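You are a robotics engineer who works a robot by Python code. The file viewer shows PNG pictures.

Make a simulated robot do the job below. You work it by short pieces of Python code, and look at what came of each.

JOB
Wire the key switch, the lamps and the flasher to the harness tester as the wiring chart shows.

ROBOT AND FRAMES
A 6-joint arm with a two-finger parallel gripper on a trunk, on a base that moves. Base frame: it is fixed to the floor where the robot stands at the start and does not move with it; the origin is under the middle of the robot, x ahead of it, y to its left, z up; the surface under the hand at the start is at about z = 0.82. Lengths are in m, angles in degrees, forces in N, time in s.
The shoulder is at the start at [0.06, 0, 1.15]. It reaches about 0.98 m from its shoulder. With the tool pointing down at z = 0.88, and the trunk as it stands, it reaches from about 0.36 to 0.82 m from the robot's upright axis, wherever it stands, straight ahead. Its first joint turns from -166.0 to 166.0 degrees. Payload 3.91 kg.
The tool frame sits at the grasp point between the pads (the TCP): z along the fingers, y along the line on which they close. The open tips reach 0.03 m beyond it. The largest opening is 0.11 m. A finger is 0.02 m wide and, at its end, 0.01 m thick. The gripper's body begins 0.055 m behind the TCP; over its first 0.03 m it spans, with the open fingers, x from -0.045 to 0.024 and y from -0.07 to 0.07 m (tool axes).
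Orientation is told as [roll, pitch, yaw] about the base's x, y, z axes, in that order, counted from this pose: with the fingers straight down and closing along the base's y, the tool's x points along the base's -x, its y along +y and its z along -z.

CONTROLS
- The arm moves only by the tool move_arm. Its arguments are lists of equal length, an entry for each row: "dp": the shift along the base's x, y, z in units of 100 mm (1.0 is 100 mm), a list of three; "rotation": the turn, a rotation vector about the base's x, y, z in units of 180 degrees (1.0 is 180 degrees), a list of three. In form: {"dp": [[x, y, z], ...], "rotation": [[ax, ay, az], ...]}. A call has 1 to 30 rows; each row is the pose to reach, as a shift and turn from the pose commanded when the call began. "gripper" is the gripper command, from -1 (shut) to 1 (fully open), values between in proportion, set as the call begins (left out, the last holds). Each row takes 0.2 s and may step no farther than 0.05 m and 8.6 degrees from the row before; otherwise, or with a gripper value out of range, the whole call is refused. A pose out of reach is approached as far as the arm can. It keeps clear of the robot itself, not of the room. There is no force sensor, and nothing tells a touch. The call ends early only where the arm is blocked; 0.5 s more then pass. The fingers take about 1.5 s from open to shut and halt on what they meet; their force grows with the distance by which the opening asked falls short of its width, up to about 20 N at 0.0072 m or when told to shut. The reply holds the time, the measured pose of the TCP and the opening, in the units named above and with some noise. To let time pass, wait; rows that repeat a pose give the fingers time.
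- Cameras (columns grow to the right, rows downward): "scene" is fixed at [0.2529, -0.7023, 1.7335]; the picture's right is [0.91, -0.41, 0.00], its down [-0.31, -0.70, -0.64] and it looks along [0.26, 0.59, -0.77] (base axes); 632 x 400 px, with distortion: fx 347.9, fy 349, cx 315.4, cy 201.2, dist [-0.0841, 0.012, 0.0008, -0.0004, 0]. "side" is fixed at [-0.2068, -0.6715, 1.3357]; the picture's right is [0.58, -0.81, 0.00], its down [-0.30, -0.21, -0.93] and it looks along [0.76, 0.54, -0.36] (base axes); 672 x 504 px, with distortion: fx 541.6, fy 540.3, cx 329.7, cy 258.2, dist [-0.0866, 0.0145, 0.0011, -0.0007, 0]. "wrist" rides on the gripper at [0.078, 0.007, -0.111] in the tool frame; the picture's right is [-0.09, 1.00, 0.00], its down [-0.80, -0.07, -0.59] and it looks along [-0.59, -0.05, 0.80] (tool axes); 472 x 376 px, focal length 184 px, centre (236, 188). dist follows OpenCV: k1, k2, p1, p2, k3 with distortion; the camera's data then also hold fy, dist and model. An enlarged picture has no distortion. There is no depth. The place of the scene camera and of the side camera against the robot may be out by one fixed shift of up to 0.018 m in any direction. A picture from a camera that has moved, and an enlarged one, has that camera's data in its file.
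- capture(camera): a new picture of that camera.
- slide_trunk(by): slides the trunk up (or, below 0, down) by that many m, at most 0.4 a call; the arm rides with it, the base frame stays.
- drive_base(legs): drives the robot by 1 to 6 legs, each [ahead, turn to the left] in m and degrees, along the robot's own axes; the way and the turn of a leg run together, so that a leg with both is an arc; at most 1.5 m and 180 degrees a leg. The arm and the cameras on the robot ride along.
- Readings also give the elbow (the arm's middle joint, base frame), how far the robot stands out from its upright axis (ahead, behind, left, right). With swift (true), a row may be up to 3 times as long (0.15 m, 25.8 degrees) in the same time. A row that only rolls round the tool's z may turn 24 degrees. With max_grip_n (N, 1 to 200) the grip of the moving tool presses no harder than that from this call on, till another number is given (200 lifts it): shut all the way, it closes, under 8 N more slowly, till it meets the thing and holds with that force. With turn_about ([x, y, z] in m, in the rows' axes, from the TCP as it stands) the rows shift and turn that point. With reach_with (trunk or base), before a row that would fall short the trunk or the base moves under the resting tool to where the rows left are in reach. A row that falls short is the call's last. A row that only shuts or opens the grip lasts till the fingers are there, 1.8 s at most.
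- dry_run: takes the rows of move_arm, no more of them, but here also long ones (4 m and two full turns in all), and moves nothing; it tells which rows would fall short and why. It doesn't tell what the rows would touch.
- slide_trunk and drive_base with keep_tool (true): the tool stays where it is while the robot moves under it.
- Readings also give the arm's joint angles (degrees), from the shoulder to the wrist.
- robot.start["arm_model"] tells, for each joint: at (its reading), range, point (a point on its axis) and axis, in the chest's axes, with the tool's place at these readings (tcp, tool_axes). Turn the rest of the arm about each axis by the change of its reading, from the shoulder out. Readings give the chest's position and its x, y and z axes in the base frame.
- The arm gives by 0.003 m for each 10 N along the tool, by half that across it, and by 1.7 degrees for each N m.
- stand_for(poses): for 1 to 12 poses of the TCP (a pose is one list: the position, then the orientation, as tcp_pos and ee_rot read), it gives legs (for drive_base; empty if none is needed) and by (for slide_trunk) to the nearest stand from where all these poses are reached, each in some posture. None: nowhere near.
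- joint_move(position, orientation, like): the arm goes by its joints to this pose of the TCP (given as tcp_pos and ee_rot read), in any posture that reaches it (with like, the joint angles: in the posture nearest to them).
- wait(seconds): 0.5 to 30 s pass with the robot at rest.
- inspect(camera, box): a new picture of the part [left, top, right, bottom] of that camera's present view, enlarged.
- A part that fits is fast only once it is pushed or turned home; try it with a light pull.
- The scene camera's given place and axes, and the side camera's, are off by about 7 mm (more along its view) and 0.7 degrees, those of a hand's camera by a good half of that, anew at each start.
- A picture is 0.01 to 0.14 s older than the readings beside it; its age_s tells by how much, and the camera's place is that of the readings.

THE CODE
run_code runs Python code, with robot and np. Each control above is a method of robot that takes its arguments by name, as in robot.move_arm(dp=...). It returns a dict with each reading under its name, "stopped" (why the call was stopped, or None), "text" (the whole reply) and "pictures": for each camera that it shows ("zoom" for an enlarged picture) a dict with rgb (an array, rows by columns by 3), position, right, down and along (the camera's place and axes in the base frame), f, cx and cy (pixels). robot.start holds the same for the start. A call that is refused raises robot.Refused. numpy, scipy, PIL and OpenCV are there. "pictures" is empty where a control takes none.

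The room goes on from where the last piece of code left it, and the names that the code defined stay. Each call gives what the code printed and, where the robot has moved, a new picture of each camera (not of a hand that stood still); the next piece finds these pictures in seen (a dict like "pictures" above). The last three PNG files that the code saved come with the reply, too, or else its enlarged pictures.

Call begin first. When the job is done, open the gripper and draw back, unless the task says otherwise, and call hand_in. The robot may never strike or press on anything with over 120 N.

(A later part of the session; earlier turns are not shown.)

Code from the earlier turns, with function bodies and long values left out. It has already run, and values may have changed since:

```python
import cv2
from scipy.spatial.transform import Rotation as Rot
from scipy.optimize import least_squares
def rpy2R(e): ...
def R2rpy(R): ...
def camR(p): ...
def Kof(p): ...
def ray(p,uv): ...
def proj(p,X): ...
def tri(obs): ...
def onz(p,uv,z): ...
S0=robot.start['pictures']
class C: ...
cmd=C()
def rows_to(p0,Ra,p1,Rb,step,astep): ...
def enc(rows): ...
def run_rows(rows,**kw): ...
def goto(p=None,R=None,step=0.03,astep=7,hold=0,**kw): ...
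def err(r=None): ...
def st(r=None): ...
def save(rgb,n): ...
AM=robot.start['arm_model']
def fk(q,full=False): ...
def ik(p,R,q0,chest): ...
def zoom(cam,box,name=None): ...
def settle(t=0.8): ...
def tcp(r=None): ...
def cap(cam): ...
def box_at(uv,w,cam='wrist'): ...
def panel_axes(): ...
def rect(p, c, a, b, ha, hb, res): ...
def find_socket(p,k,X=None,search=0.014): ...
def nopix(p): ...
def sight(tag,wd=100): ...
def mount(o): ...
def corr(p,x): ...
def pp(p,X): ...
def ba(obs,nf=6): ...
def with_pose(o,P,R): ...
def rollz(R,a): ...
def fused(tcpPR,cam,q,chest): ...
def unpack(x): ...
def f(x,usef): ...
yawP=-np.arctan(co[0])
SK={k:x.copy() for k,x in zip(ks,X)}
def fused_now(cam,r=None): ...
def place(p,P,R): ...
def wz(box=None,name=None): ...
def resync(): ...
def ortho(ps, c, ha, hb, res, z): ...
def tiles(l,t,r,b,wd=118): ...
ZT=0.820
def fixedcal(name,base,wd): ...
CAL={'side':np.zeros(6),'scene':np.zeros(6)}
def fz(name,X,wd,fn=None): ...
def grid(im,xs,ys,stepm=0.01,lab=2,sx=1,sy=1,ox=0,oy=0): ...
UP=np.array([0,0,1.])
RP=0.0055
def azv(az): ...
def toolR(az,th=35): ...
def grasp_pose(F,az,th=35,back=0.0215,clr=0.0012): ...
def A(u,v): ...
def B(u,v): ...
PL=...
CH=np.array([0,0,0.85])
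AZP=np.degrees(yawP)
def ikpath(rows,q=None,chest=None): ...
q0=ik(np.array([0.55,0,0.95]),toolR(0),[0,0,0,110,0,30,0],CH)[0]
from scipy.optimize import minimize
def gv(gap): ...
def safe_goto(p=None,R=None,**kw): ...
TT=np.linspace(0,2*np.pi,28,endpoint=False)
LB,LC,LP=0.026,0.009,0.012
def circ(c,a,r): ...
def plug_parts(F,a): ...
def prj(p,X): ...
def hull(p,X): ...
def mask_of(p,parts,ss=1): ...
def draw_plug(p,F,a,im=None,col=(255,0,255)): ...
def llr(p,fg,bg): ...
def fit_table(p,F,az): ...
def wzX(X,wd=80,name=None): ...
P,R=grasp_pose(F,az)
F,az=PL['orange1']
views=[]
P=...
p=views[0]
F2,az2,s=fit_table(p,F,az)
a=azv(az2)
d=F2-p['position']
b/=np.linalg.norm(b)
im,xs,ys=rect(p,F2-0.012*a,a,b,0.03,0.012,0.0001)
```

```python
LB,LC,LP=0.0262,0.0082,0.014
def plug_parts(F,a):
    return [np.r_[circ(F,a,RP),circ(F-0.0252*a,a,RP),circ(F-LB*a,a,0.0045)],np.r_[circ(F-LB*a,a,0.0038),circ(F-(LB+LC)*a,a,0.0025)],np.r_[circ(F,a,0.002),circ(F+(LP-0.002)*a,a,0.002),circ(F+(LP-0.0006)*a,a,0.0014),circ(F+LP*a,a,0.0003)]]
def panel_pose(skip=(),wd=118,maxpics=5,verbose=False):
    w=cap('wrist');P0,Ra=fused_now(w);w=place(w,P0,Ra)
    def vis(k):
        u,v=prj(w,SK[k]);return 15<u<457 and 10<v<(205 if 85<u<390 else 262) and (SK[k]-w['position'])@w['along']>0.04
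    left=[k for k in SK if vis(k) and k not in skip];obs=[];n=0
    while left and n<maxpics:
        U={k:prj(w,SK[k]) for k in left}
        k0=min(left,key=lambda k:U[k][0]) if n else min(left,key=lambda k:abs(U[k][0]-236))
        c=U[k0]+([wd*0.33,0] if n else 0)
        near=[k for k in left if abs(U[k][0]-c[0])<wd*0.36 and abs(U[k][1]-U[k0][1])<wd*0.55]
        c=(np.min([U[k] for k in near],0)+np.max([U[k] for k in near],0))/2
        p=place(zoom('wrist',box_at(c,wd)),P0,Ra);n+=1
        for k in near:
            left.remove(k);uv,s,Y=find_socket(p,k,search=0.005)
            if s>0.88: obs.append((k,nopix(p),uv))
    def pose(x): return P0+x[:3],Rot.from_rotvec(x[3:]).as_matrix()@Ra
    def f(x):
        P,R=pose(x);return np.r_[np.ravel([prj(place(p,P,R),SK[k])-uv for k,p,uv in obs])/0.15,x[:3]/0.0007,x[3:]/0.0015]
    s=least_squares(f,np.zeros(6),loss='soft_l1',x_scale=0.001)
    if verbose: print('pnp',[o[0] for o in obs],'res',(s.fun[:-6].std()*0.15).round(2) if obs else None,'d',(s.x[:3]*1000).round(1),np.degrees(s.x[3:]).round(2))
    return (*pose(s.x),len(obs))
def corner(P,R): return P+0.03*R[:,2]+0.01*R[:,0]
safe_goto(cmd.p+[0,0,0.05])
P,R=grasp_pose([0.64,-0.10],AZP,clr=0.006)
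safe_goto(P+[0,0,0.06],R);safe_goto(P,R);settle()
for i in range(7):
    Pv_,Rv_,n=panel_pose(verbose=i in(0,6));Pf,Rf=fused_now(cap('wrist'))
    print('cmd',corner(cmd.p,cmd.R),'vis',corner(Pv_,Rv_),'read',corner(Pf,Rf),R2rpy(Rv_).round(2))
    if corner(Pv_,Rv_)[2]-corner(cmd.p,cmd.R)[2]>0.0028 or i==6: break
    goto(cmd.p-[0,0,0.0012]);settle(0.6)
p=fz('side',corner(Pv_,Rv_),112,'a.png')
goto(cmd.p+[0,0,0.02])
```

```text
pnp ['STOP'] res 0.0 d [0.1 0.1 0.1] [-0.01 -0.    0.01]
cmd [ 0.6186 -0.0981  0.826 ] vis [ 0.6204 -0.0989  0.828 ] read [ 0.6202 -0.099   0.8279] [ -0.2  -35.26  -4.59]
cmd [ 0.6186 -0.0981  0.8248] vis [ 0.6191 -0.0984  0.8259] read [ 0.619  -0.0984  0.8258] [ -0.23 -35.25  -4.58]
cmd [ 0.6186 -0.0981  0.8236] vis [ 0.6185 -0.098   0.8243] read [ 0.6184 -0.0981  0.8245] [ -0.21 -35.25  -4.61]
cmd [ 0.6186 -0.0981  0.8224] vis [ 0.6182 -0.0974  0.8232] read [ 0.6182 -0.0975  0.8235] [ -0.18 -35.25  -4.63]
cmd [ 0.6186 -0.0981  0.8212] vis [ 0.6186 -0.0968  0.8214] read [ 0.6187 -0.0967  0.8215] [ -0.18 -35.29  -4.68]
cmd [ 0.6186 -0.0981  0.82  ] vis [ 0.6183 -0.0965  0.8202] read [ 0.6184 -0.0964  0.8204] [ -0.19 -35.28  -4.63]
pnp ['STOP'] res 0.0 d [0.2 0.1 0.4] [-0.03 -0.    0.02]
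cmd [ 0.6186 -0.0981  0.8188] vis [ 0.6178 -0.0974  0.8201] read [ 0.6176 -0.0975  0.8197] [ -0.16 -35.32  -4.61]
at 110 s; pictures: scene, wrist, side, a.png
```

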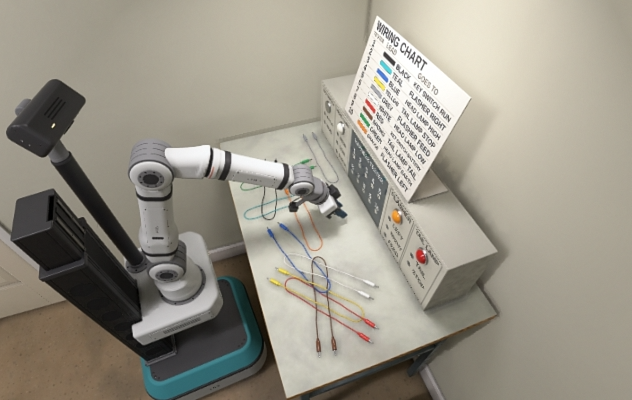

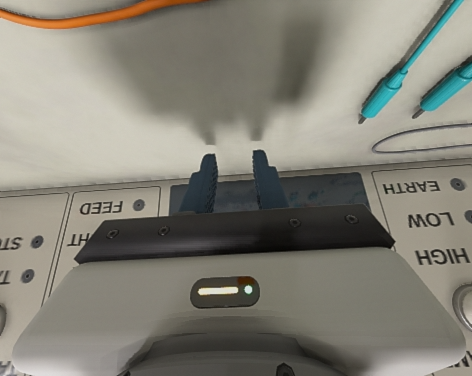

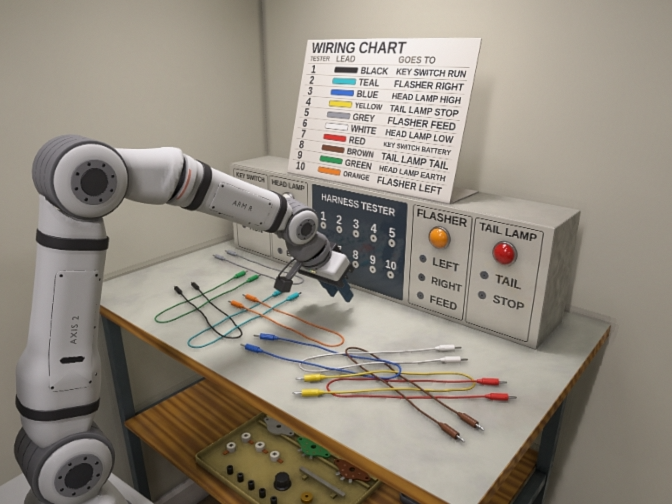

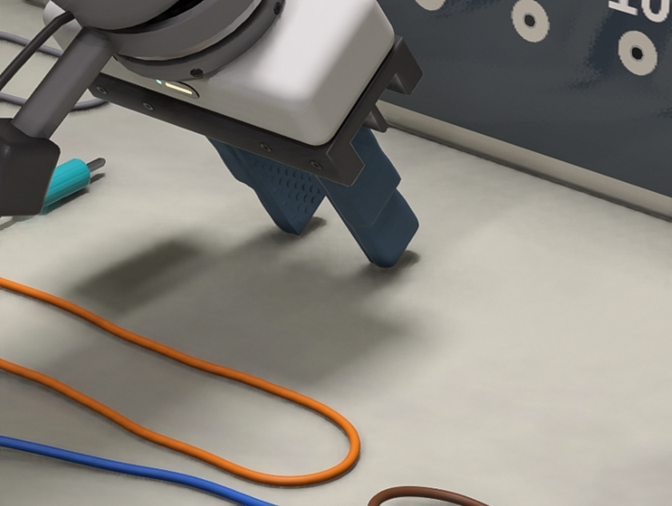

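```python
def now():
    return fused_now(cap('wrist'))
def servo(P,R,n=2,tol=0.0006,t=0.5):
    # bring the read pose to P,R by small corrections
    for i in range(n):
        settle(t);Pf,Rf=now();e=P-Pf;rv=Rot.from_matrix(R@Rf.T).as_rotvec()
        if np.linalg.norm(e)<tol and np.linalg.norm(rv)<0.006: break
        assert np.linalg.norm(e)<0.012,e
        goto(cmd.p+0.85*e,Rot.from_rotvec(rv*0.85).as_matrix()@cmd.R)
    settle(t);return now()
TH=35;BACK=0.0215
def hover(name,h=0.025,via=0.10,gap=0.028,daz=0):
    F,az=PL[name];P,R=grasp_pose(F,az+daz,TH)
    zs=max(cmd.p[2],P[2]+via)
    if np.linalg.norm((cmd.p-P)[:2])>0.01:
        if cmd.p[2]<zs-0.002: safe_goto([cmd.p[0],cmd.p[1],zs])
        safe_goto([P[0],P[1],zs],R,gripper=gv(gap))
    safe_goto(P+[0,0,h],R,gripper=gv(gap));settle()
    p=wzX(F-0.01*azv(az));F2,az2,s=fit_table(p,F,az);print(name,'fit',F2,round(az2,1),'shift',((F2-F)*1000).round(1),round(az2-az,1),'score',round(s,2))
    PL[name]=(F2,az2);return draw_plug(p,F2,azv(az2))
G=C()
def grasp(name,daz=0,back=None):
    F,az=PL[name];P,R=grasp_pose(F,az+daz,TH,back or BACK,0.0006)
    goto(P+[0,0,0.014],R);settle(0.5);Pf,Rf=now();off=cmd.p-Pf;Rof=cmd.R@Rf.T
    goto(P+off*0.7+[0,0,0.003],Rof@R,step=0.006);servo(P+[0,0,0.002],R,1)
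    goto(cmd.p-[0,0,0.002]);Pf,Rf=servo(P,R,1)
    G.pre=wzX(F-0.01*azv(az));F2,az2,s=fit_table(G.pre,F,az)
    print('at grasp: err',((Pf-P)*1000).round(1),'plug refit',((F2-F)*1000).round(1),round(az2-az,1),round(s,2))
    r=goto(gripper=-1,hold=3);settle(0.5);Pf,Rf=now()
    G.F=Rf.T@(F-Pf);G.F[1]=0;G.a=Rf.T@azv(az+daz);G.a[1]=0;G.a/=np.linalg.norm(G.a);G.name=name
    G.closed=wz(HB)
    print('gap',cmd.last['finger_gap'],'F in tool',G.F*1000)
HB=[194,124,274,187.7]
im=hover('green1');grasp('green1')
goto(cmd.p+[0,0,0.04],step=0.01);settle();st()
p=wz(HB);P,R=now();
save(np.hstack([draw_plug(G.pre,PL['green1'][0],azv(PL['green1'][1])),G.closed['rgb']]),'a.png')
save(np.hstack([p['rgb'],draw_plug(p,P+R@G.F,R@G.a)]),'b.png')
q=fz('side',P+R@G.F,112);save(draw_plug(q,P+R@G.F,R@G.a),'c.png')
```

```text
green1 fit [0.6314 0.1851 0.8255] 0.9 shift [1.6 0.8 0. ] 0.3 score 0.84
at grasp: err [ 0.   0.  -0.2] plug refit [-0.5 -0.2  0. ] -0.1 0.83
gap 0.0095 F in tool [-10.887    0.      38.3104]
t 124.7 tcp [0.5995, 0.1843, 0.8899] [-0.1, -35.1, 0.9] gap 0.0095 err [-1.5  0.1  0.2] [-0.1 -0.3 -0.1] J [-23.3, 9.7, 0.0, 103.8, -22.2, 35.5, 36.9]
at 125 s; pictures: scene, wrist, side, a.png, b.png, c.png
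```

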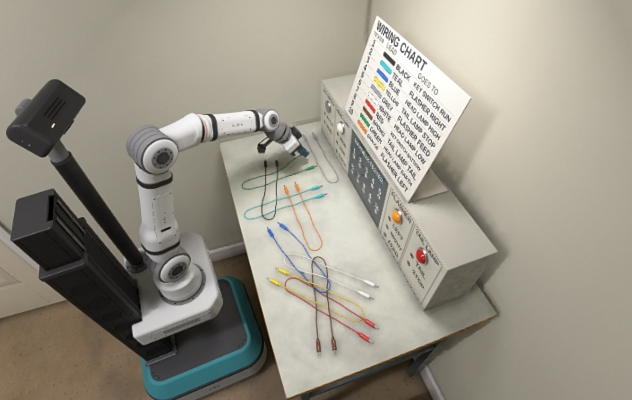

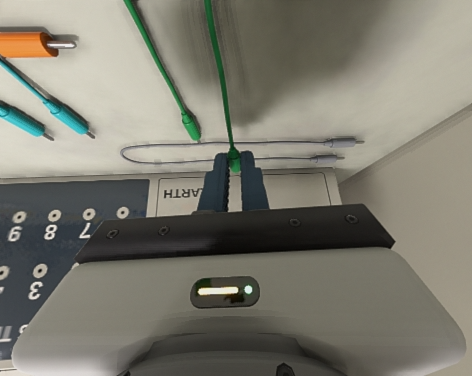

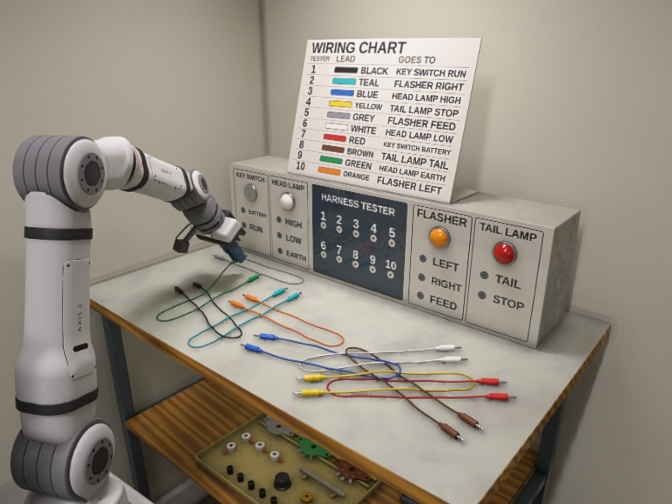

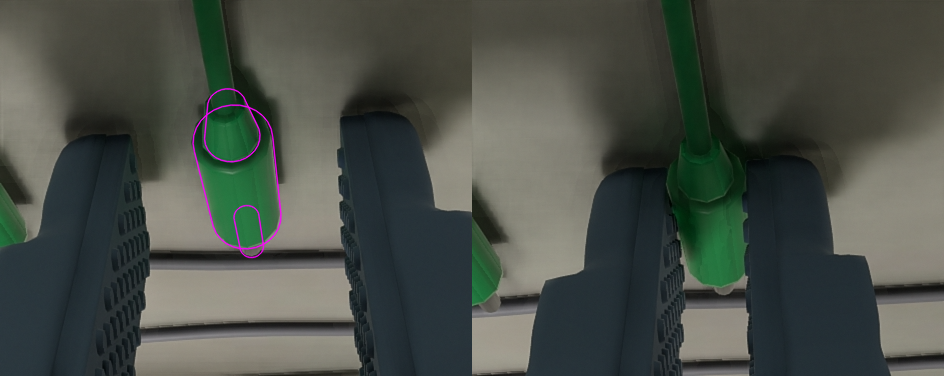

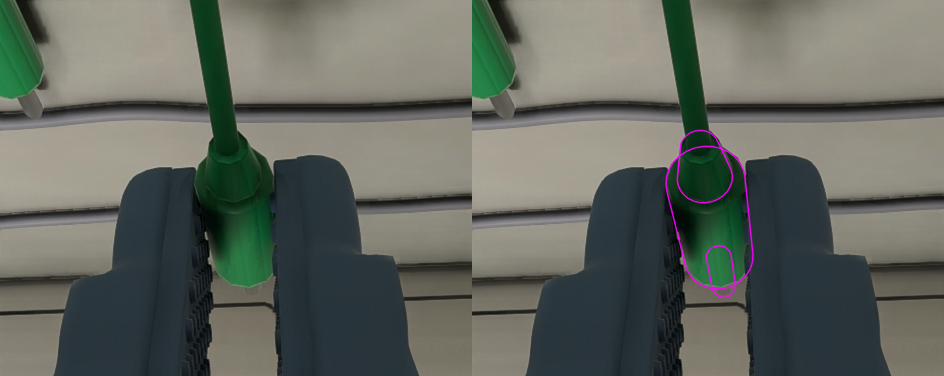

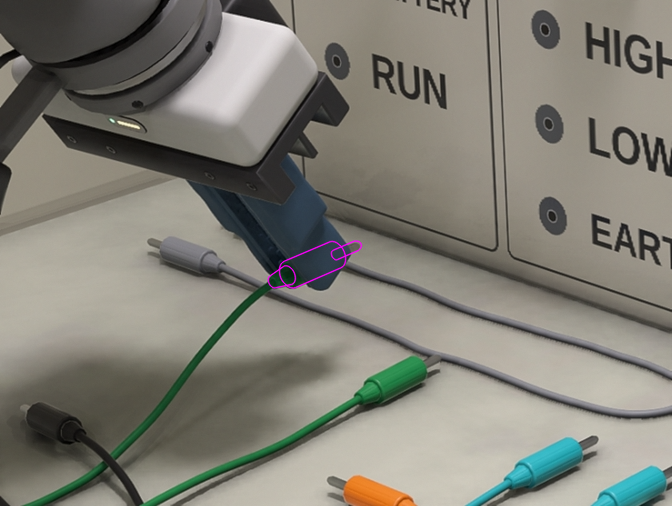

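```python
NP_,UPn,_=panel_axes()
def ins_pose(k,d):
    # tool pose with the plug tip d in front of socket k, plug along the panel's normal
    b=np.cross(G.a,[0,1.,0]);b/=np.linalg.norm(b);y=np.cross(b,G.a)
    R=np.array([NP_,UPn,np.cross(NP_,UPn)]).T@np.array([G.a,y,b])
    tip=SK[k]-d*NP_
    return tip-R@(G.F+LP*G.a),R
def tipw(P,R): return P+R@(G.F+LP*G.a)
def rel(k,X): return np.array([(X-SK[k])@v for v in (NP_,UPn,UP)])*1000
def crop(im,c,w,h,s=1):
    x=int(np.clip(c[0]-w/2,0,im.shape[1]-w));y=int(np.clip(c[1]-h/2,0,im.shape[0]-h));o=im[y:y+h,x:x+w]
    return cv2.resize(o,None,fx=s,fy=s,interpolation=cv2.INTER_CUBIC) if s!=1 else o
def mark(im,uv,col=(255,255,0),r=3):
    cv2.circle(im,tuple(np.round(np.array(uv)*16).astype(int)),r*16,col,1,cv2.LINE_AA,4);return im
def show(k,P,R,fn='a.png',cams=('side',)):
    F=P+R@G.F;a=R@G.a
    ims=[]
    for p,s,w in [(place(zoom('wrist',HB),P,R),2,(120,150))]+[(fz(c,F,112 if c=='side' else 106),2,(150,150)) for c in cams]:
        c=prj(p,F+(0.004 if ims else -0.002)*a)
        x=int(np.clip(c[0]-w[0]/2,0,p['rgb'].shape[1]-w[0]));y=int(np.clip(c[1]-w[1]/2-(0 if ims else 10),0,p['rgb'].shape[0]-w[1]))
        q=dict(p);q['rgb']=cv2.resize(p['rgb'][y:y+w[1],x:x+w[0]],None,fx=s,fy=s,interpolation=cv2.INTER_CUBIC);q['f']=p['f']*s;q['cx']=(p['cx']-x+0.5)*s-0.5;q['cy']=(p['cy']-y+0.5)*s-0.5
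        o=draw_plug(q,F,a);mark(o,prj(q,SK[k]));ims+=[q['rgb'],o]
    save(np.hstack(ims),fn)
k='EARTH'
P,R=ins_pose(k,0.03);safe_goto(P,R,step=0.015);P,R=ins_pose(k,0.008);goto(P,R,step=0.008);servo(P,R)
P,R,n=panel_pose(verbose=True);print(rel(k,tipw(P,R)));show(k,P,R)
```

```text
pnp ['T7', 'T8'] res 0.02 d [-0.3  0.  -0.3] [-0.01  0.   -0.02]
[-7.8692  0.1327 -0.6199]
at 129 s; pictures: scene, wrist, side, a.png
```

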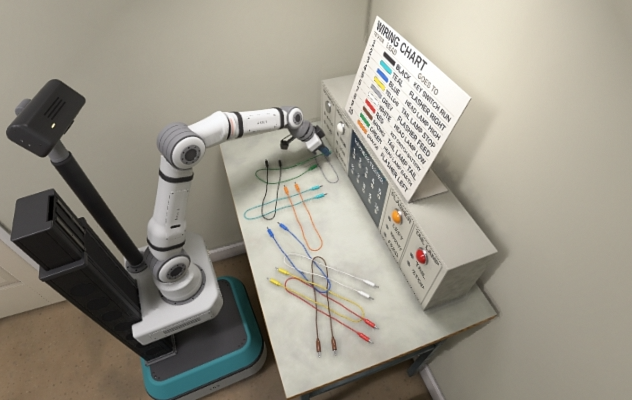

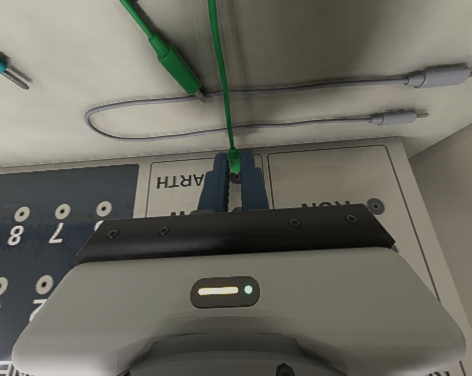

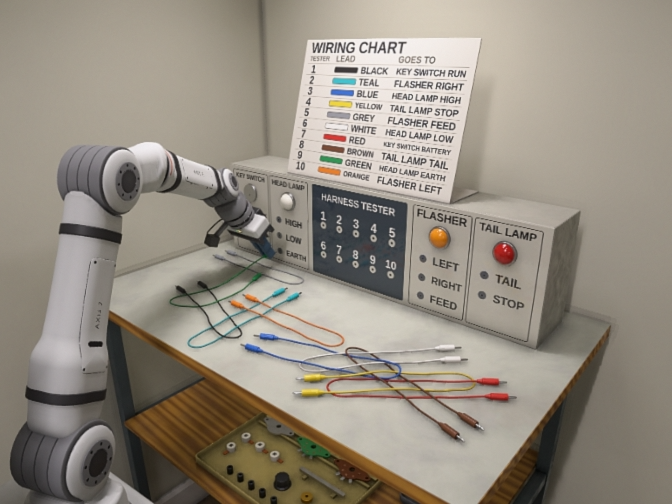

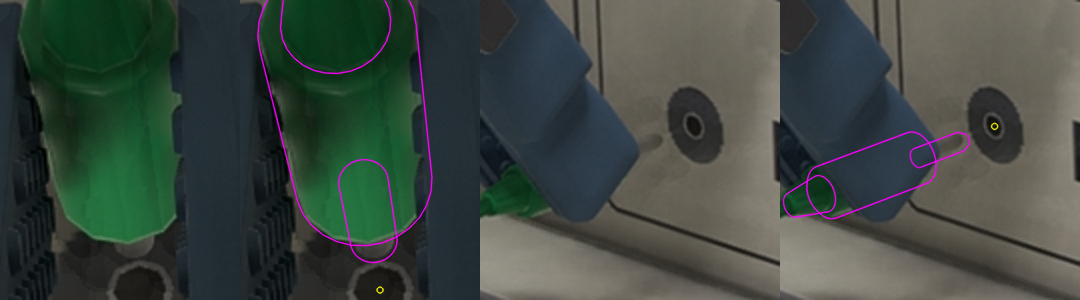

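```python
def adv(d,step=0.002,side=(0,0)):
    goto(cmd.p+d*NP_+side[0]*UPn+side[1]*UP,step=step);settle(0.6)
adv(0.006,side=(0,0.0003));P,R=now();print(rel(k,tipw(P,R)),rel(k,tipw(cmd.p,cmd.R)))
adv(0.006);P,R=now();print(rel(k,tipw(P,R)),rel(k,tipw(cmd.p,cmd.R)));show(k,P,R,'a.png')
```

```text
[-1.9228  0.6593  0.0973] [-2.  -0.   0.3]
[3.9869 0.1597 0.2586] [ 4.  -0.   0.3]
at 134 s; pictures: scene, wrist, side, a.png
```

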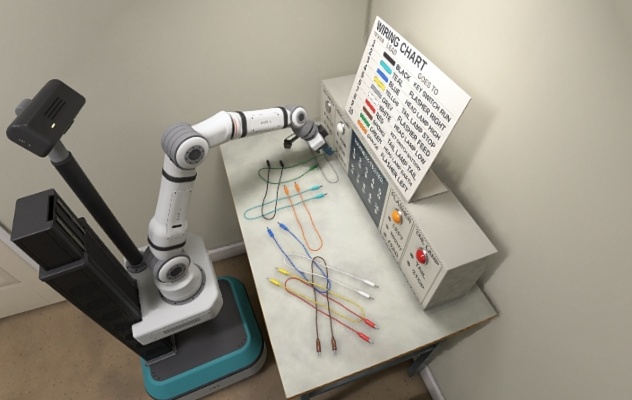

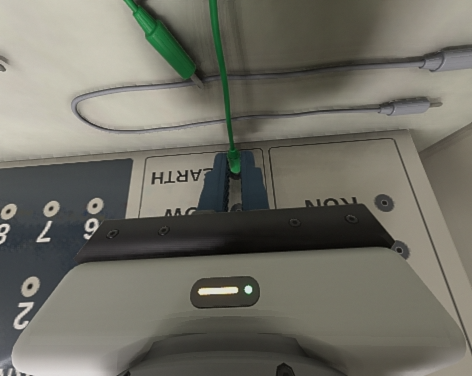

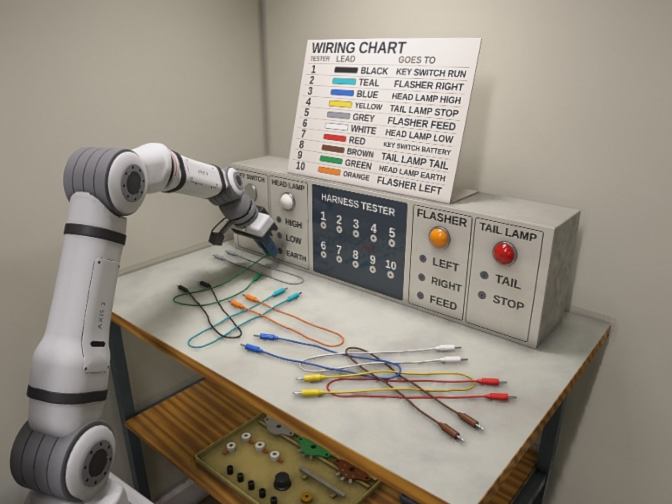

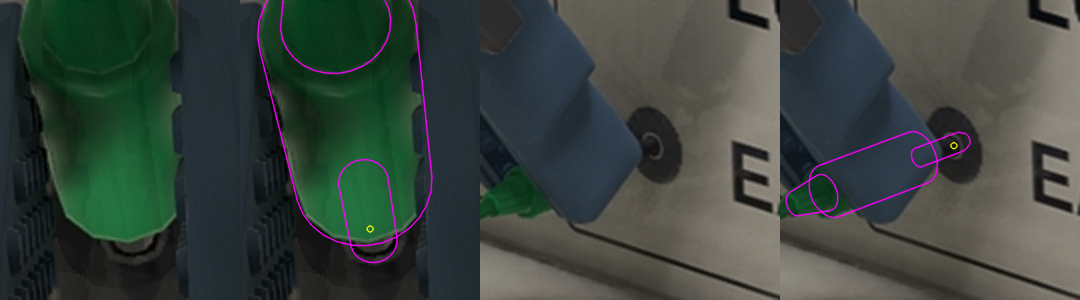

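```python
def hand_img(): return zoom('wrist',HB)['rgb']
def slip(ref,im):
    # shift (px) of the plug's rear cone between two hand pictures
    def g(i):
        i=cv2.GaussianBlur(i.astype(np.float32).mean(2),(0,0),1.2);i=np.log(i+8);return i-cv2.GaussianBlur(i,(0,0),6)
    T=g(ref)[135:215,205:262];m=cv2.matchTemplate(g(im)[95:255,190:277],T,cv2.TM_CCOEFF_NORMED);_,s,_,(i,j)=cv2.minMaxLoc(m)
    return i-15,j-40,round(s,2)
ref=hand_img()
for d in (0.003,0.003,0.002,0.002,0.002,0.002):
    adv(d);P,R=now();print(rel(k,tipw(P,R)).round(1),rel(k,tipw(cmd.p,cmd.R)).round(1),R2rpy(R).round(1),slip(ref,hand_img()))
P,R,n=panel_pose(verbose=True);print(rel(k,tipw(P,R)))
show(k,P,R,'a.png')
```

```text
[5.3 0.4 0.6] [ 7.  -0.   0.3] [ -0.2 -35.2  -4.8] (0, 0, 0.77)
[7.6 0.4 1. ] [10.  -0.   0.3] [ -0.2 -35.2  -4.8] (0, 1, 0.68)
[9.1 0.4 1.1] [12.  -0.   0.3] [ -0.2 -34.9  -4.8] (0, 2, 0.62)
[10.3  0.2  0.1] [14.   0.   0.3] [ -0.2 -34.8  -4.8] (0, 2, 0.82)
[10.8 -0.1  0.4] [16.   0.   0.3] [ -0.2 -34.7  -4.8] (0, 2, 0.89)
[13.9  0.7 -0.2] [18.   0.   0.3] [ -0.3 -34.8  -4.8] (0, 1, 0.93)
pnp ['T6', 'T7', 'BATTERY', 'RUN'] res 0.07 d [ 0.1 -0.5  0.5] [ 0.03  0.28 -0.03]
[13.8948  0.1532  0.0273]
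at 142 s; pictures: scene, wrist, side, a.png
```

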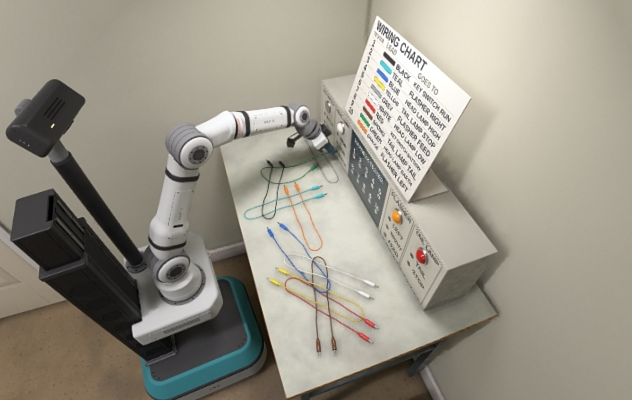

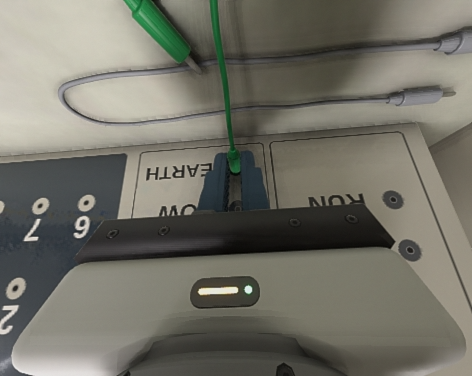

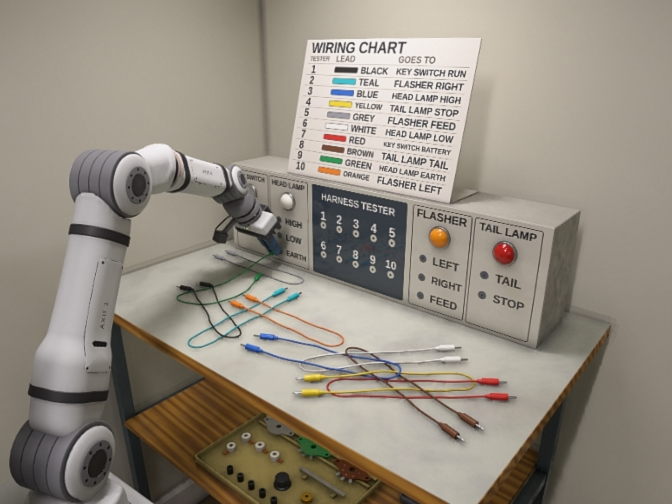

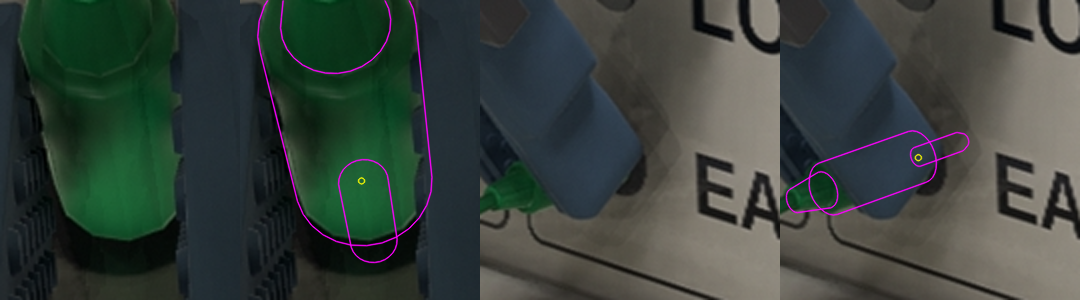

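```python
for d in (0.0015,0.0015,-0.004,-0.003,-0.0015,-0.0015):
    adv(d);P,R=now();print(rel(k,tipw(P,R)).round(1),rel(k,tipw(cmd.p,cmd.R)).round(1),R2rpy(R).round(1),slip(ref,hand_img()))
adv(0.004);P,R=now();print(rel(k,tipw(P,R)).round(1),rel(k,tipw(cmd.p,cmd.R)).round(1))
goto(gripper=gv(0.024),hold=2);settle(0.5)
goto(cmd.p-0.008*NP_+[0,0,0.012],step=0.006);goto(cmd.p-0.04*NP_+[0,0,0.04],step=0.015);settle()
def check(k,fn='a.png'):
    ims=[]
    for p in (wzX(SK[k]-0.015*NP_),fz('side',SK[k]-0.015*NP_,112),fz('scene',SK[k]-0.015*NP_,106)):
        w=(110,150) if not ims else (150,150);s=2;c=prj(p,SK[k]-0.016*NP_)
        x=int(np.clip(c[0]-w[0]/2,0,p['rgb'].shape[1]-w[0]));y=int(np.clip(c[1]-w[1]/2,0,p['rgb'].shape[0]-w[1]))
        q=dict(p);q['rgb']=cv2.resize(p['rgb'][y:y+w[1],x:x+w[0]],None,fx=s,fy=s,interpolation=cv2.INTER_CUBIC);q['f']=p['f']*s;q['cx']=(p['cx']-x+0.5)*s-0.5;q['cy']=(p['cy']-y+0.5)*s-0.5
        ims.append(draw_plug(q,SK[k],NP_))
    save(np.hstack(ims),fn)
check(k)
```

```text
[15.3  0.5 -0. ] [19.5  0.   0.3] [ -0.1 -34.8  -4.7] (0, 1, 0.94)
[15.3 -0.3 -0. ] [21.  -0.   0.3] [ -0.3 -34.5  -4.8] (0, 1, 0.94)
[15.1  0.4 -0.2] [17.   0.   0.3] [ -0.1 -35.1  -4.8] (0, 1, 0.94)
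[15.5  0.3  0.3] [14.   0.   0.3] [ -0.2 -35.3  -4.8] (0, 1, 0.94)
[15.7 -0.2 -0.1] [12.5  0.   0.3] [ -0.2 -35.6  -4.8] (0, 1, 0.94)
[15.4 -0.1  0.1] [11.   0.   0.3] [ -0.2 -35.6  -4.8] (0, 1, 0.94)
[15.2  0.4 -0.2] [15.   0.   0.3]
at 155 s; pictures: scene, wrist, side, a.png
```

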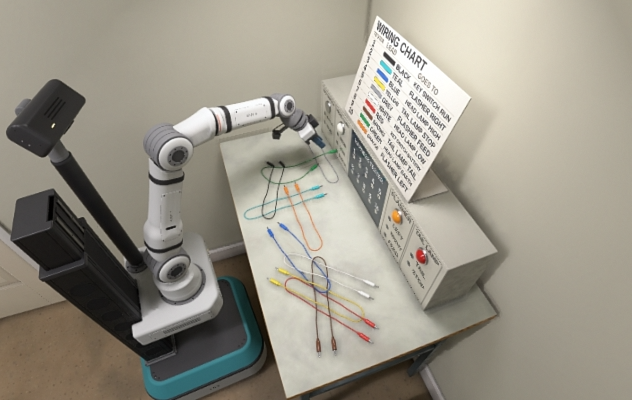

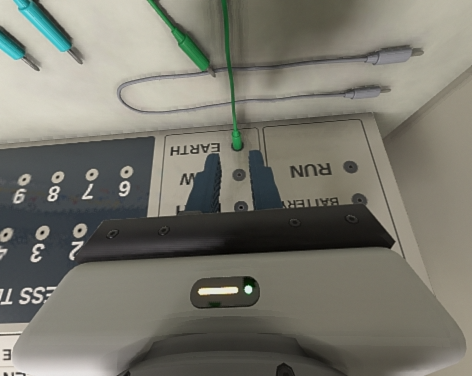

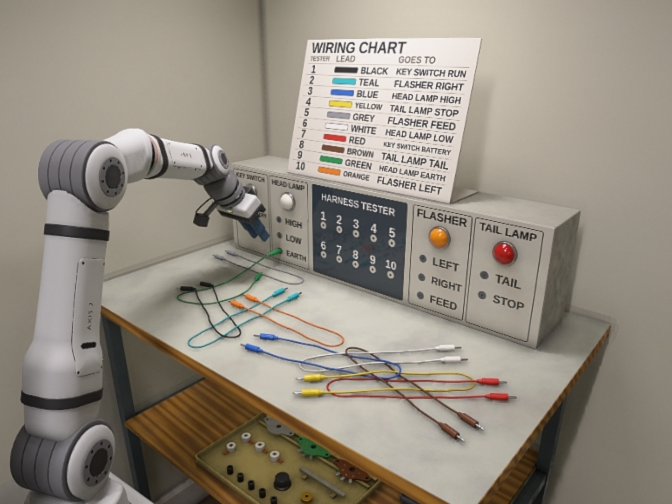

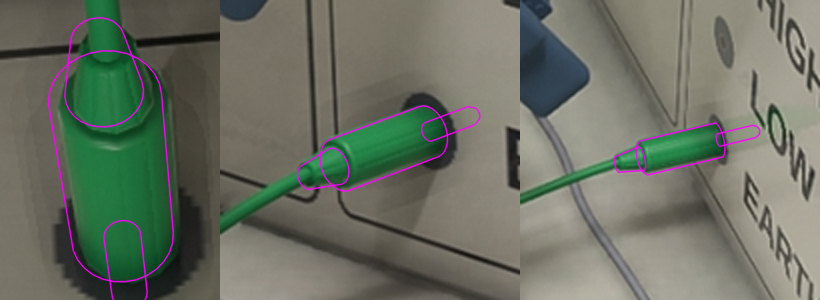

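```python
DONE={'EARTH':'green'}
def fixed_tiles(name,c,ha,hb,wd):
    base=corr(S0[name],CAL[name]);W,H=(672,504) if name=='side' else (632,400);h=wd*H/W
    uv=proj(base,[[c[0]+i*hb,c[1]+j*ha,ZT] for i in(-1,1) for j in(-1,1)]);l,t=np.maximum(uv.min(0)-3,0);r,b=np.minimum(uv.max(0)+3,[W,H]);out=[]
    r=max(r,l+wd);b=max(b,t+h)
    for y in np.linspace(t,b-h,int(np.ceil((b-t-h)/(h-12)))+1):
        for x in np.linspace(l,r-wd,int(np.ceil((r-l-wd)/(wd-12)))+1):
            out.append(corr(zoom(name,[x,y,min(x+wd,W),min(y+h,H)]),CAL[name]))
    return out
def topmap(ps,c,ha,hb,res,fn='a.png'):
    im=ortho(ps,c,ha,hb,res,ZT+RP);xs=np.arange(-ha,ha+res/2,res);ys=np.arange(-hb,hb+res/2,res)
    save(grid(im,xs,ys,0.05,1,-1,-1,c[1],c[0]),fn)
def look(x,y,z=1.02,ha=0.25,hb=0.19,res=0.0006,fn='a.png',gap=0.11):
    if cmd.p[2]<z-0.05: safe_goto([min(cmd.p[0],0.62),cmd.p[1],z-0.03])
    safe_goto([x,y,z],[0,0,0],gripper=gv(gap));settle();G.tiles=tiles(60,0,420,205,157);topmap(G.tiles,(x,y),ha,hb,res,fn)
look(0.56,0.14)
```

```text
at 159 s; pictures: scene, wrist, side, a.png
```

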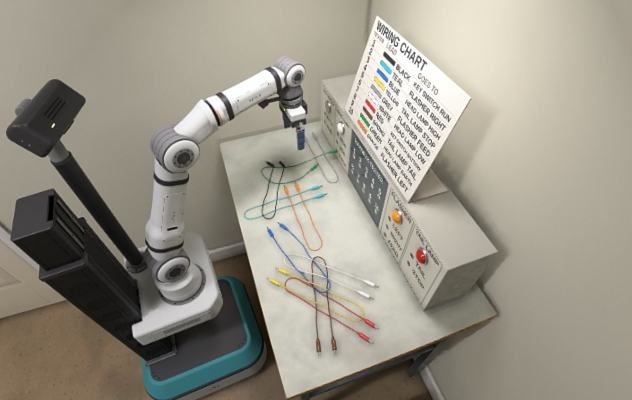

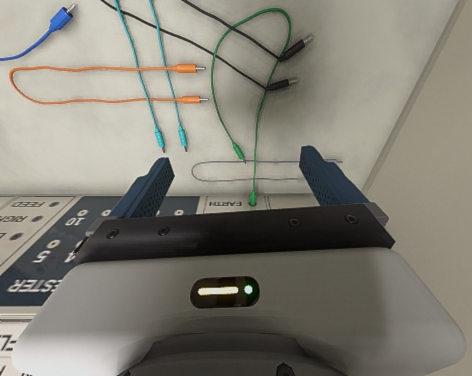

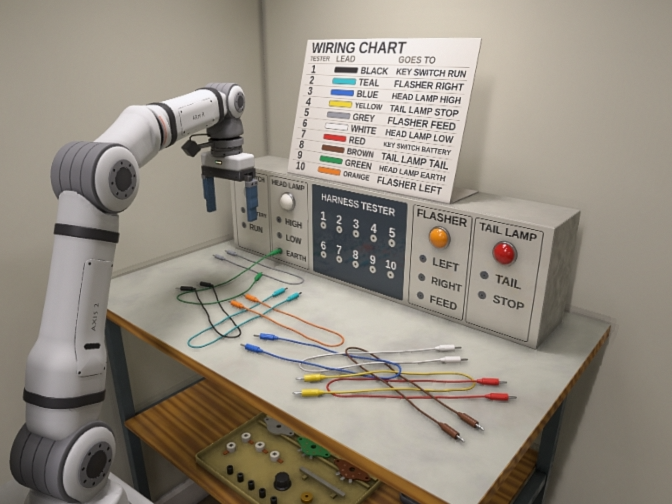

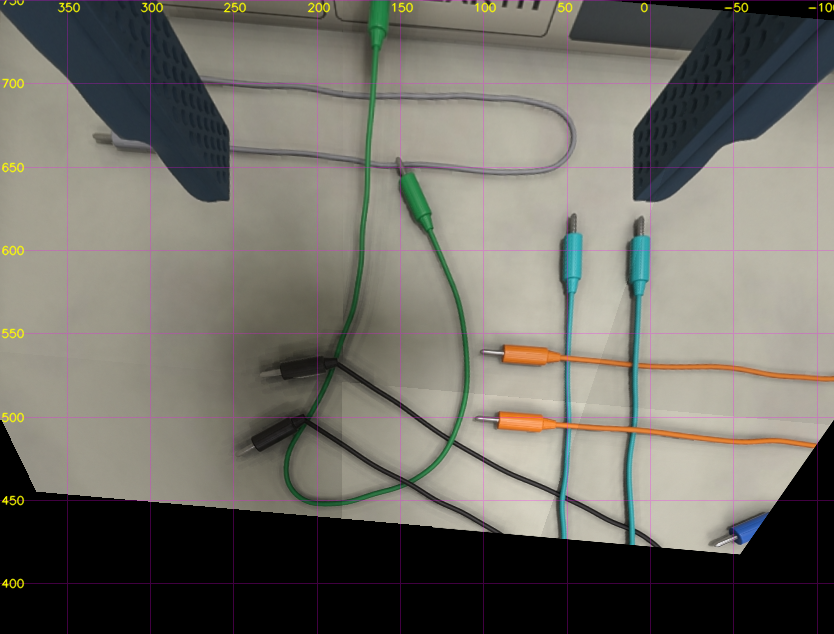

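```python
def pick(name,daz=0,**kw):
    im=hover(name,daz=daz,**kw);grasp(name,daz)
    goto(cmd.p+[0,0,0.025],step=0.01);settle(0.4)
    G.pickim=np.hstack([crop(im,(236,188),240,300),crop(G.closed['rgb'],(236,200),240,300)])
def aim(k,via=(),d=0.007,far=0.05,cams=('side',),step=0.02):
    for v in via: safe_goto(*v,step=step)
    P,R=ins_pose(k,far);safe_goto(P+[0,0,max(0,0.895-P[2])],R,step=step)
    P,R=ins_pose(k,0.02);safe_goto(P,R,step=0.012)
    P,R=ins_pose(k,d);goto(P,R,step=0.006);servo(P,R)
    P,R,n=panel_pose(verbose=True);print('tip',rel(k,tipw(P,R)).round(1),'slip',slip(G.closed['rgb'],hand_img()),'gap',cmd.last['finger_gap']);show(k,P,R,'b.png',cams);G.k=k;G.off=rel(k,tipw(P,R))
def mm(x,y): return np.array([x/1000,y/1000,ZT+RP])
PL['orange2']=(mm(499,89),87)
pick('orange2');save(G.pickim,'a.png')
aim('T10',via=[([0.56,0.0,0.90],toolR(40))])
```

```text
orange2 fit [0.4981 0.0917 0.8255] 85.4 shift [-0.9  2.7  0. ] -1.6 score 0.8
at grasp: err [-0.9  0.4 -0.1] plug refit [0.1 1.5 0. ] -0.5 0.81
gap 0.0099 F in tool [-10.4704   0.      37.807 ]
Traceback (most recent call last):
  File "code26", line 14, in <module>
    pick('orange2');save(G.pickim,'a.png')
    ~~~~^^^^^^^^^^^
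  File "code26", line 4, in pick
    goto(cmd.p+[0,0,0.025],step=0.01);settle(0.4)
                                      ~~~~~~^^^^^
  File "code7", line 3, in settle
    r=robot.wait(seconds=t); cmd.last=r; return r
Refused: 0.4 is not a number from 0.5 to 30
at 172 s; pictures: scene, wrist, side, 458_zoom.png, 474_zoom.png, 478_zoom.png
```

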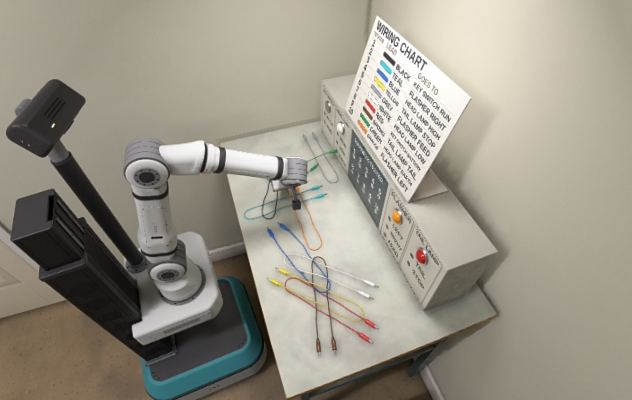

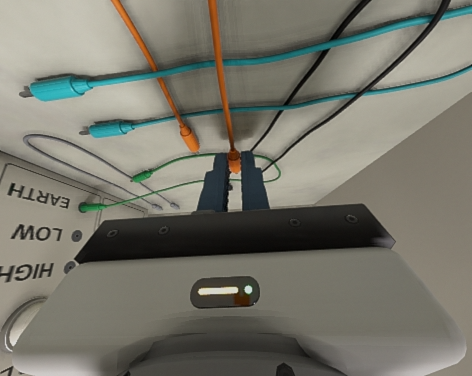

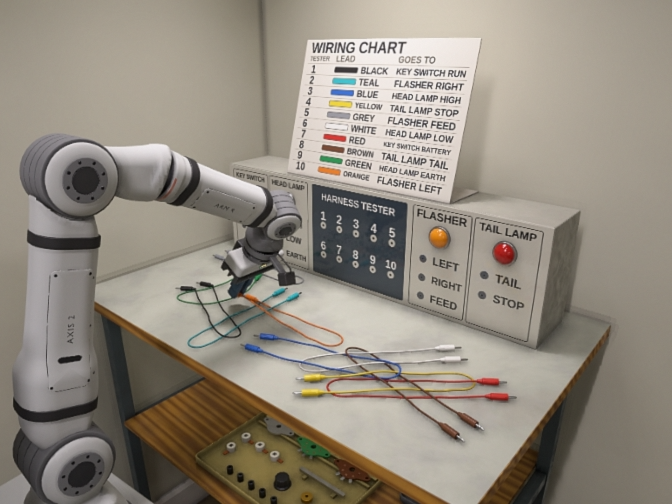

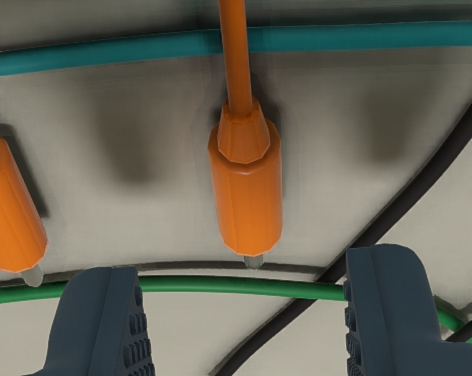

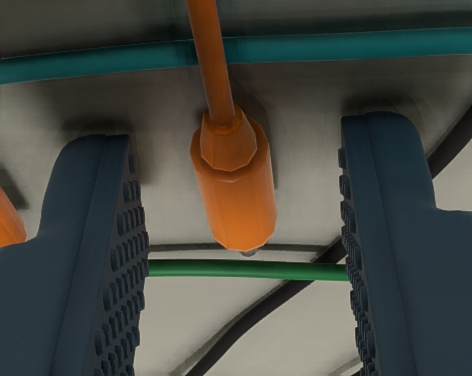

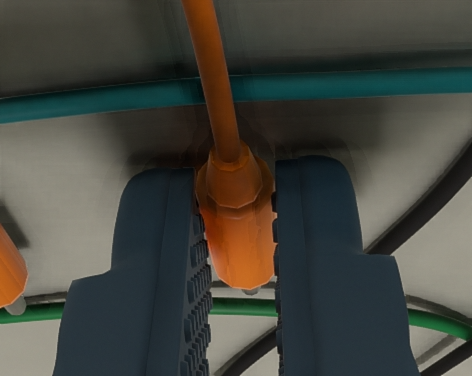

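```python
ZP=ZT+0.0061
def mm(x,y): return np.array([x/1000,y/1000,ZP])
for n_ in PL: PL[n_][0][2]=ZP
def pick(name,daz=0,**kw):
    im=hover(name,daz=daz,**kw);grasp(name,daz)
    goto(cmd.p+[0,0,0.025],step=0.01);settle(0.5)
    G.pickim=np.hstack([crop(im,(236,188),240,300),crop(G.closed['rgb'],(236,200),240,300)])
G.F=np.array([-0.0101,0,0.0372])
aim('T10',via=[([0.56,0.0,0.90],toolR(40))])
```

```text
pnp ['TAIL', 'STOP', 'RIGHT', 'FEED', 'T8', 'T9', 'T6', 'T7'] res 0.05 d [-0.2  0.  -0.1] [-0.    0.02 -0.01]
tip [-6.6 -0.5  0.3] slip (0, -1, 0.56) gap 0.0099
at 181 s; pictures: scene, wrist, side, b.png
```

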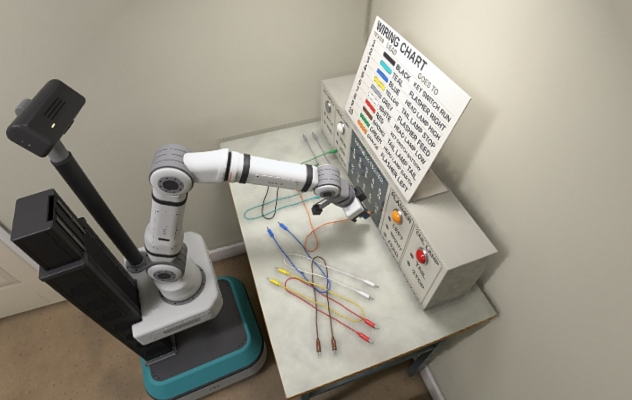

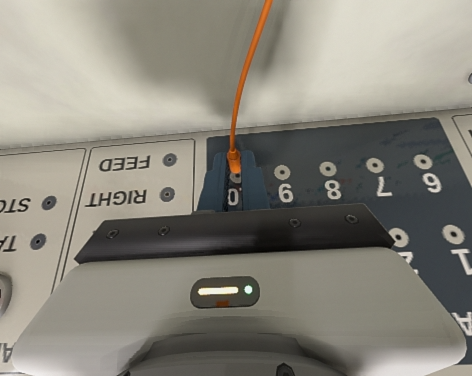

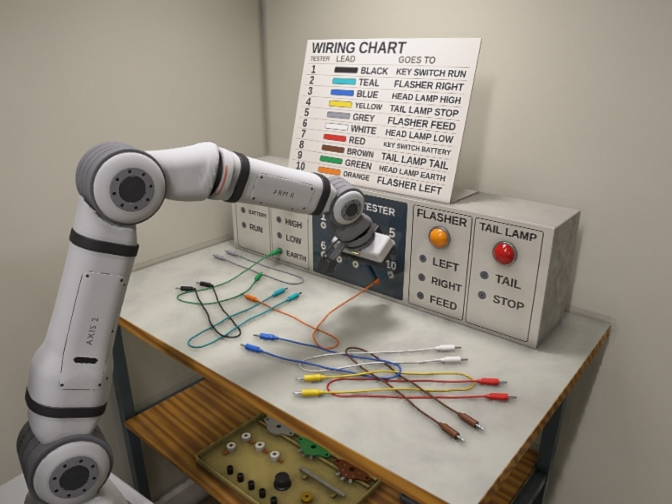

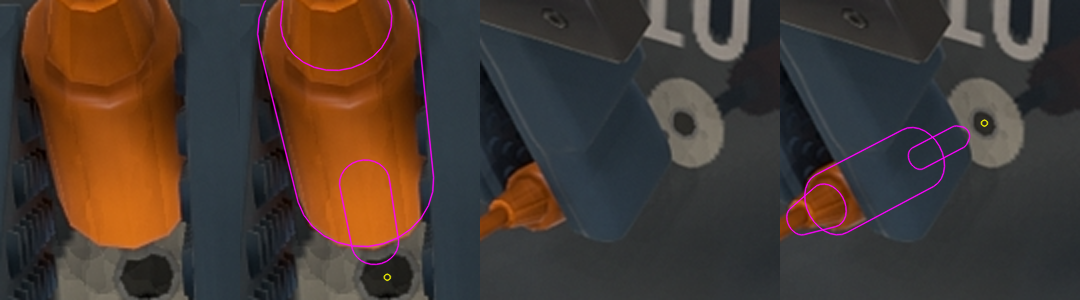

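```python
def depth(k):
    P,R=now();return rel(k,tipw(P,R)),rel(k,tipw(cmd.p,cmd.R))
def push(k,side=None,rise=0.04):
    off=G.off; side=(-off[1]/1000,-off[2]/1000) if side is None else side
    ref=hand_img();c0=rel(k,tipw(cmd.p,cmd.R))[0]-off[0]
    adv((-2.5-off[0])/1000,side=side);log=[]
    def rec():
        m,c=depth(k);s=slip(ref,hand_img());log.append((round(c[0]-c0,1),m.round(1).tolist(),s[:2]));return m,c[0]-c0,s
    m,c,s=rec();adv(0.006,step=0.0015);m,c,s=rec()
    if c-m[0]>2.6 or abs(s[0])>4 or abs(s[1])>5:
        print('ENTRY DOUBTFUL',log);show(k,*now(),'b.png');adv(-0.008);return False
    adv(0.007);m,c,s=rec()
    if m[0]<5.5 or abs(s[0])>6 or abs(s[1])>8:
        print('BLOCKED',log);show(k,*now(),'b.png');adv(-0.005);return False
    adv(0.008);m,c,s=rec();adv(0.002);m,c,s=rec()
    for i in range(3):
        prev=m[0]
        if m[0]>13.2 and c-m[0]>5: break
        adv(0.0012);m,c,s=rec()
    home=m[0];adv((home-3.5-c)/1000,step=0.003);m,c,s=rec();held=home-m[0]<1.3
    adv(0.0035);print(log);print('home depth',round(home,1),'held',held)
    if not held or home<12.8: show(k,*now(),'b.png');return False
    goto(gripper=gv(0.024),hold=2);settle(0.5)
    goto(cmd.p-0.008*NP_+[0,0,0.012],step=0.006);goto(cmd.p-0.04*NP_+[0,0,rise],step=0.015);settle()
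    check(k);DONE[k]=G.name;return True
push('T10')
```

```text
[(np.float64(-2.5), [-2.6, -0.5, -0.8], (0, 0)), (np.float64(3.5), [2.3, 0.2, 0.5], (0, 0)), (np.float64(10.5), [7.1, 0.2, 0.4], (0, 0)), (np.float64(18.5), [13.4, 0.3, -0.3], (0, -1)), (np.float64(20.5), [13.4, 0.5, -0.5], (0, -1)), (np.float64(9.9), [12.1, 0.2, 0.7], (0, 0))]
home depth 13.4 held True
at 196 s; pictures: scene, wrist, side, a.png
```

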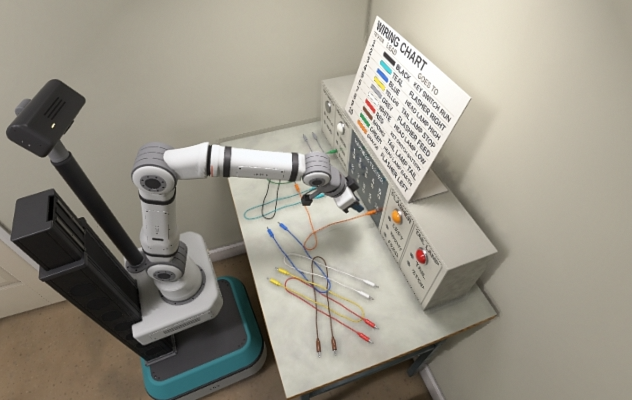

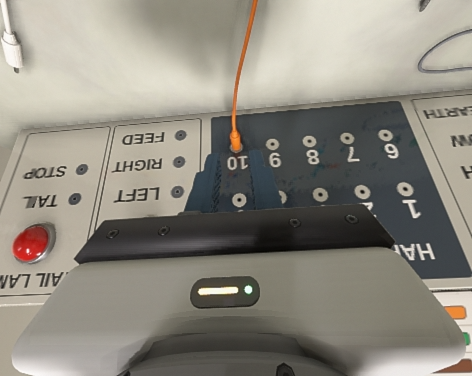

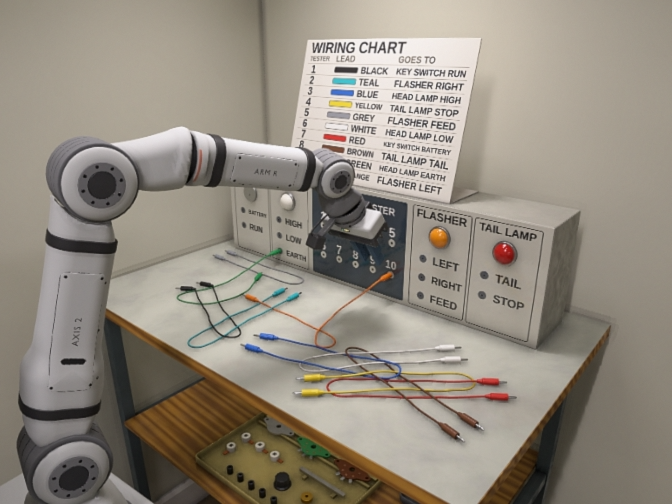

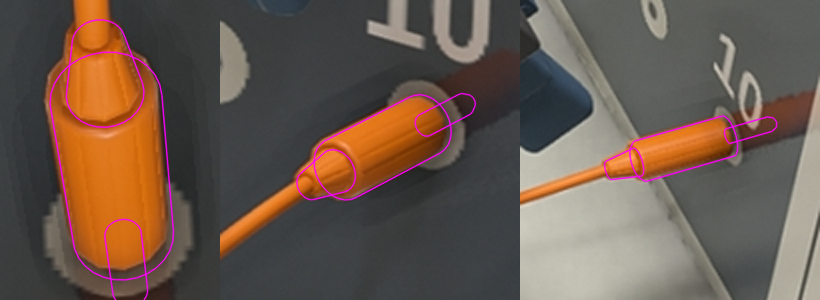

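```python
wt=place(dict(f=184.3,cx=236.,cy=188.),np.zeros(3),np.eye(3))
for uv in [(75,257),(393,243),(97,221),(365,207),(12,365),(466,340)]:
    o,d=ray(wt,uv);print(uv,(o+d*(0.024-o[0])/d[0])*1000)
look(0.62,0.27,z=1.0,ha=0.18,hb=0.14,res=0.0005)
```

```text
(75, 257) [ 24.     -53.4247 -74.9893]
(393, 243) [ 24.      52.974  -76.2182]
(97, 221) [ 24.     -56.3215 -57.6631]
(365, 207) [ 24.      53.5236 -59.5285]
(12, 365) [  24.      -48.033  -102.7851]
(466, 340) [  24.       51.7007 -100.5077]
at 201 s; pictures: scene, wrist, side, a.png
```

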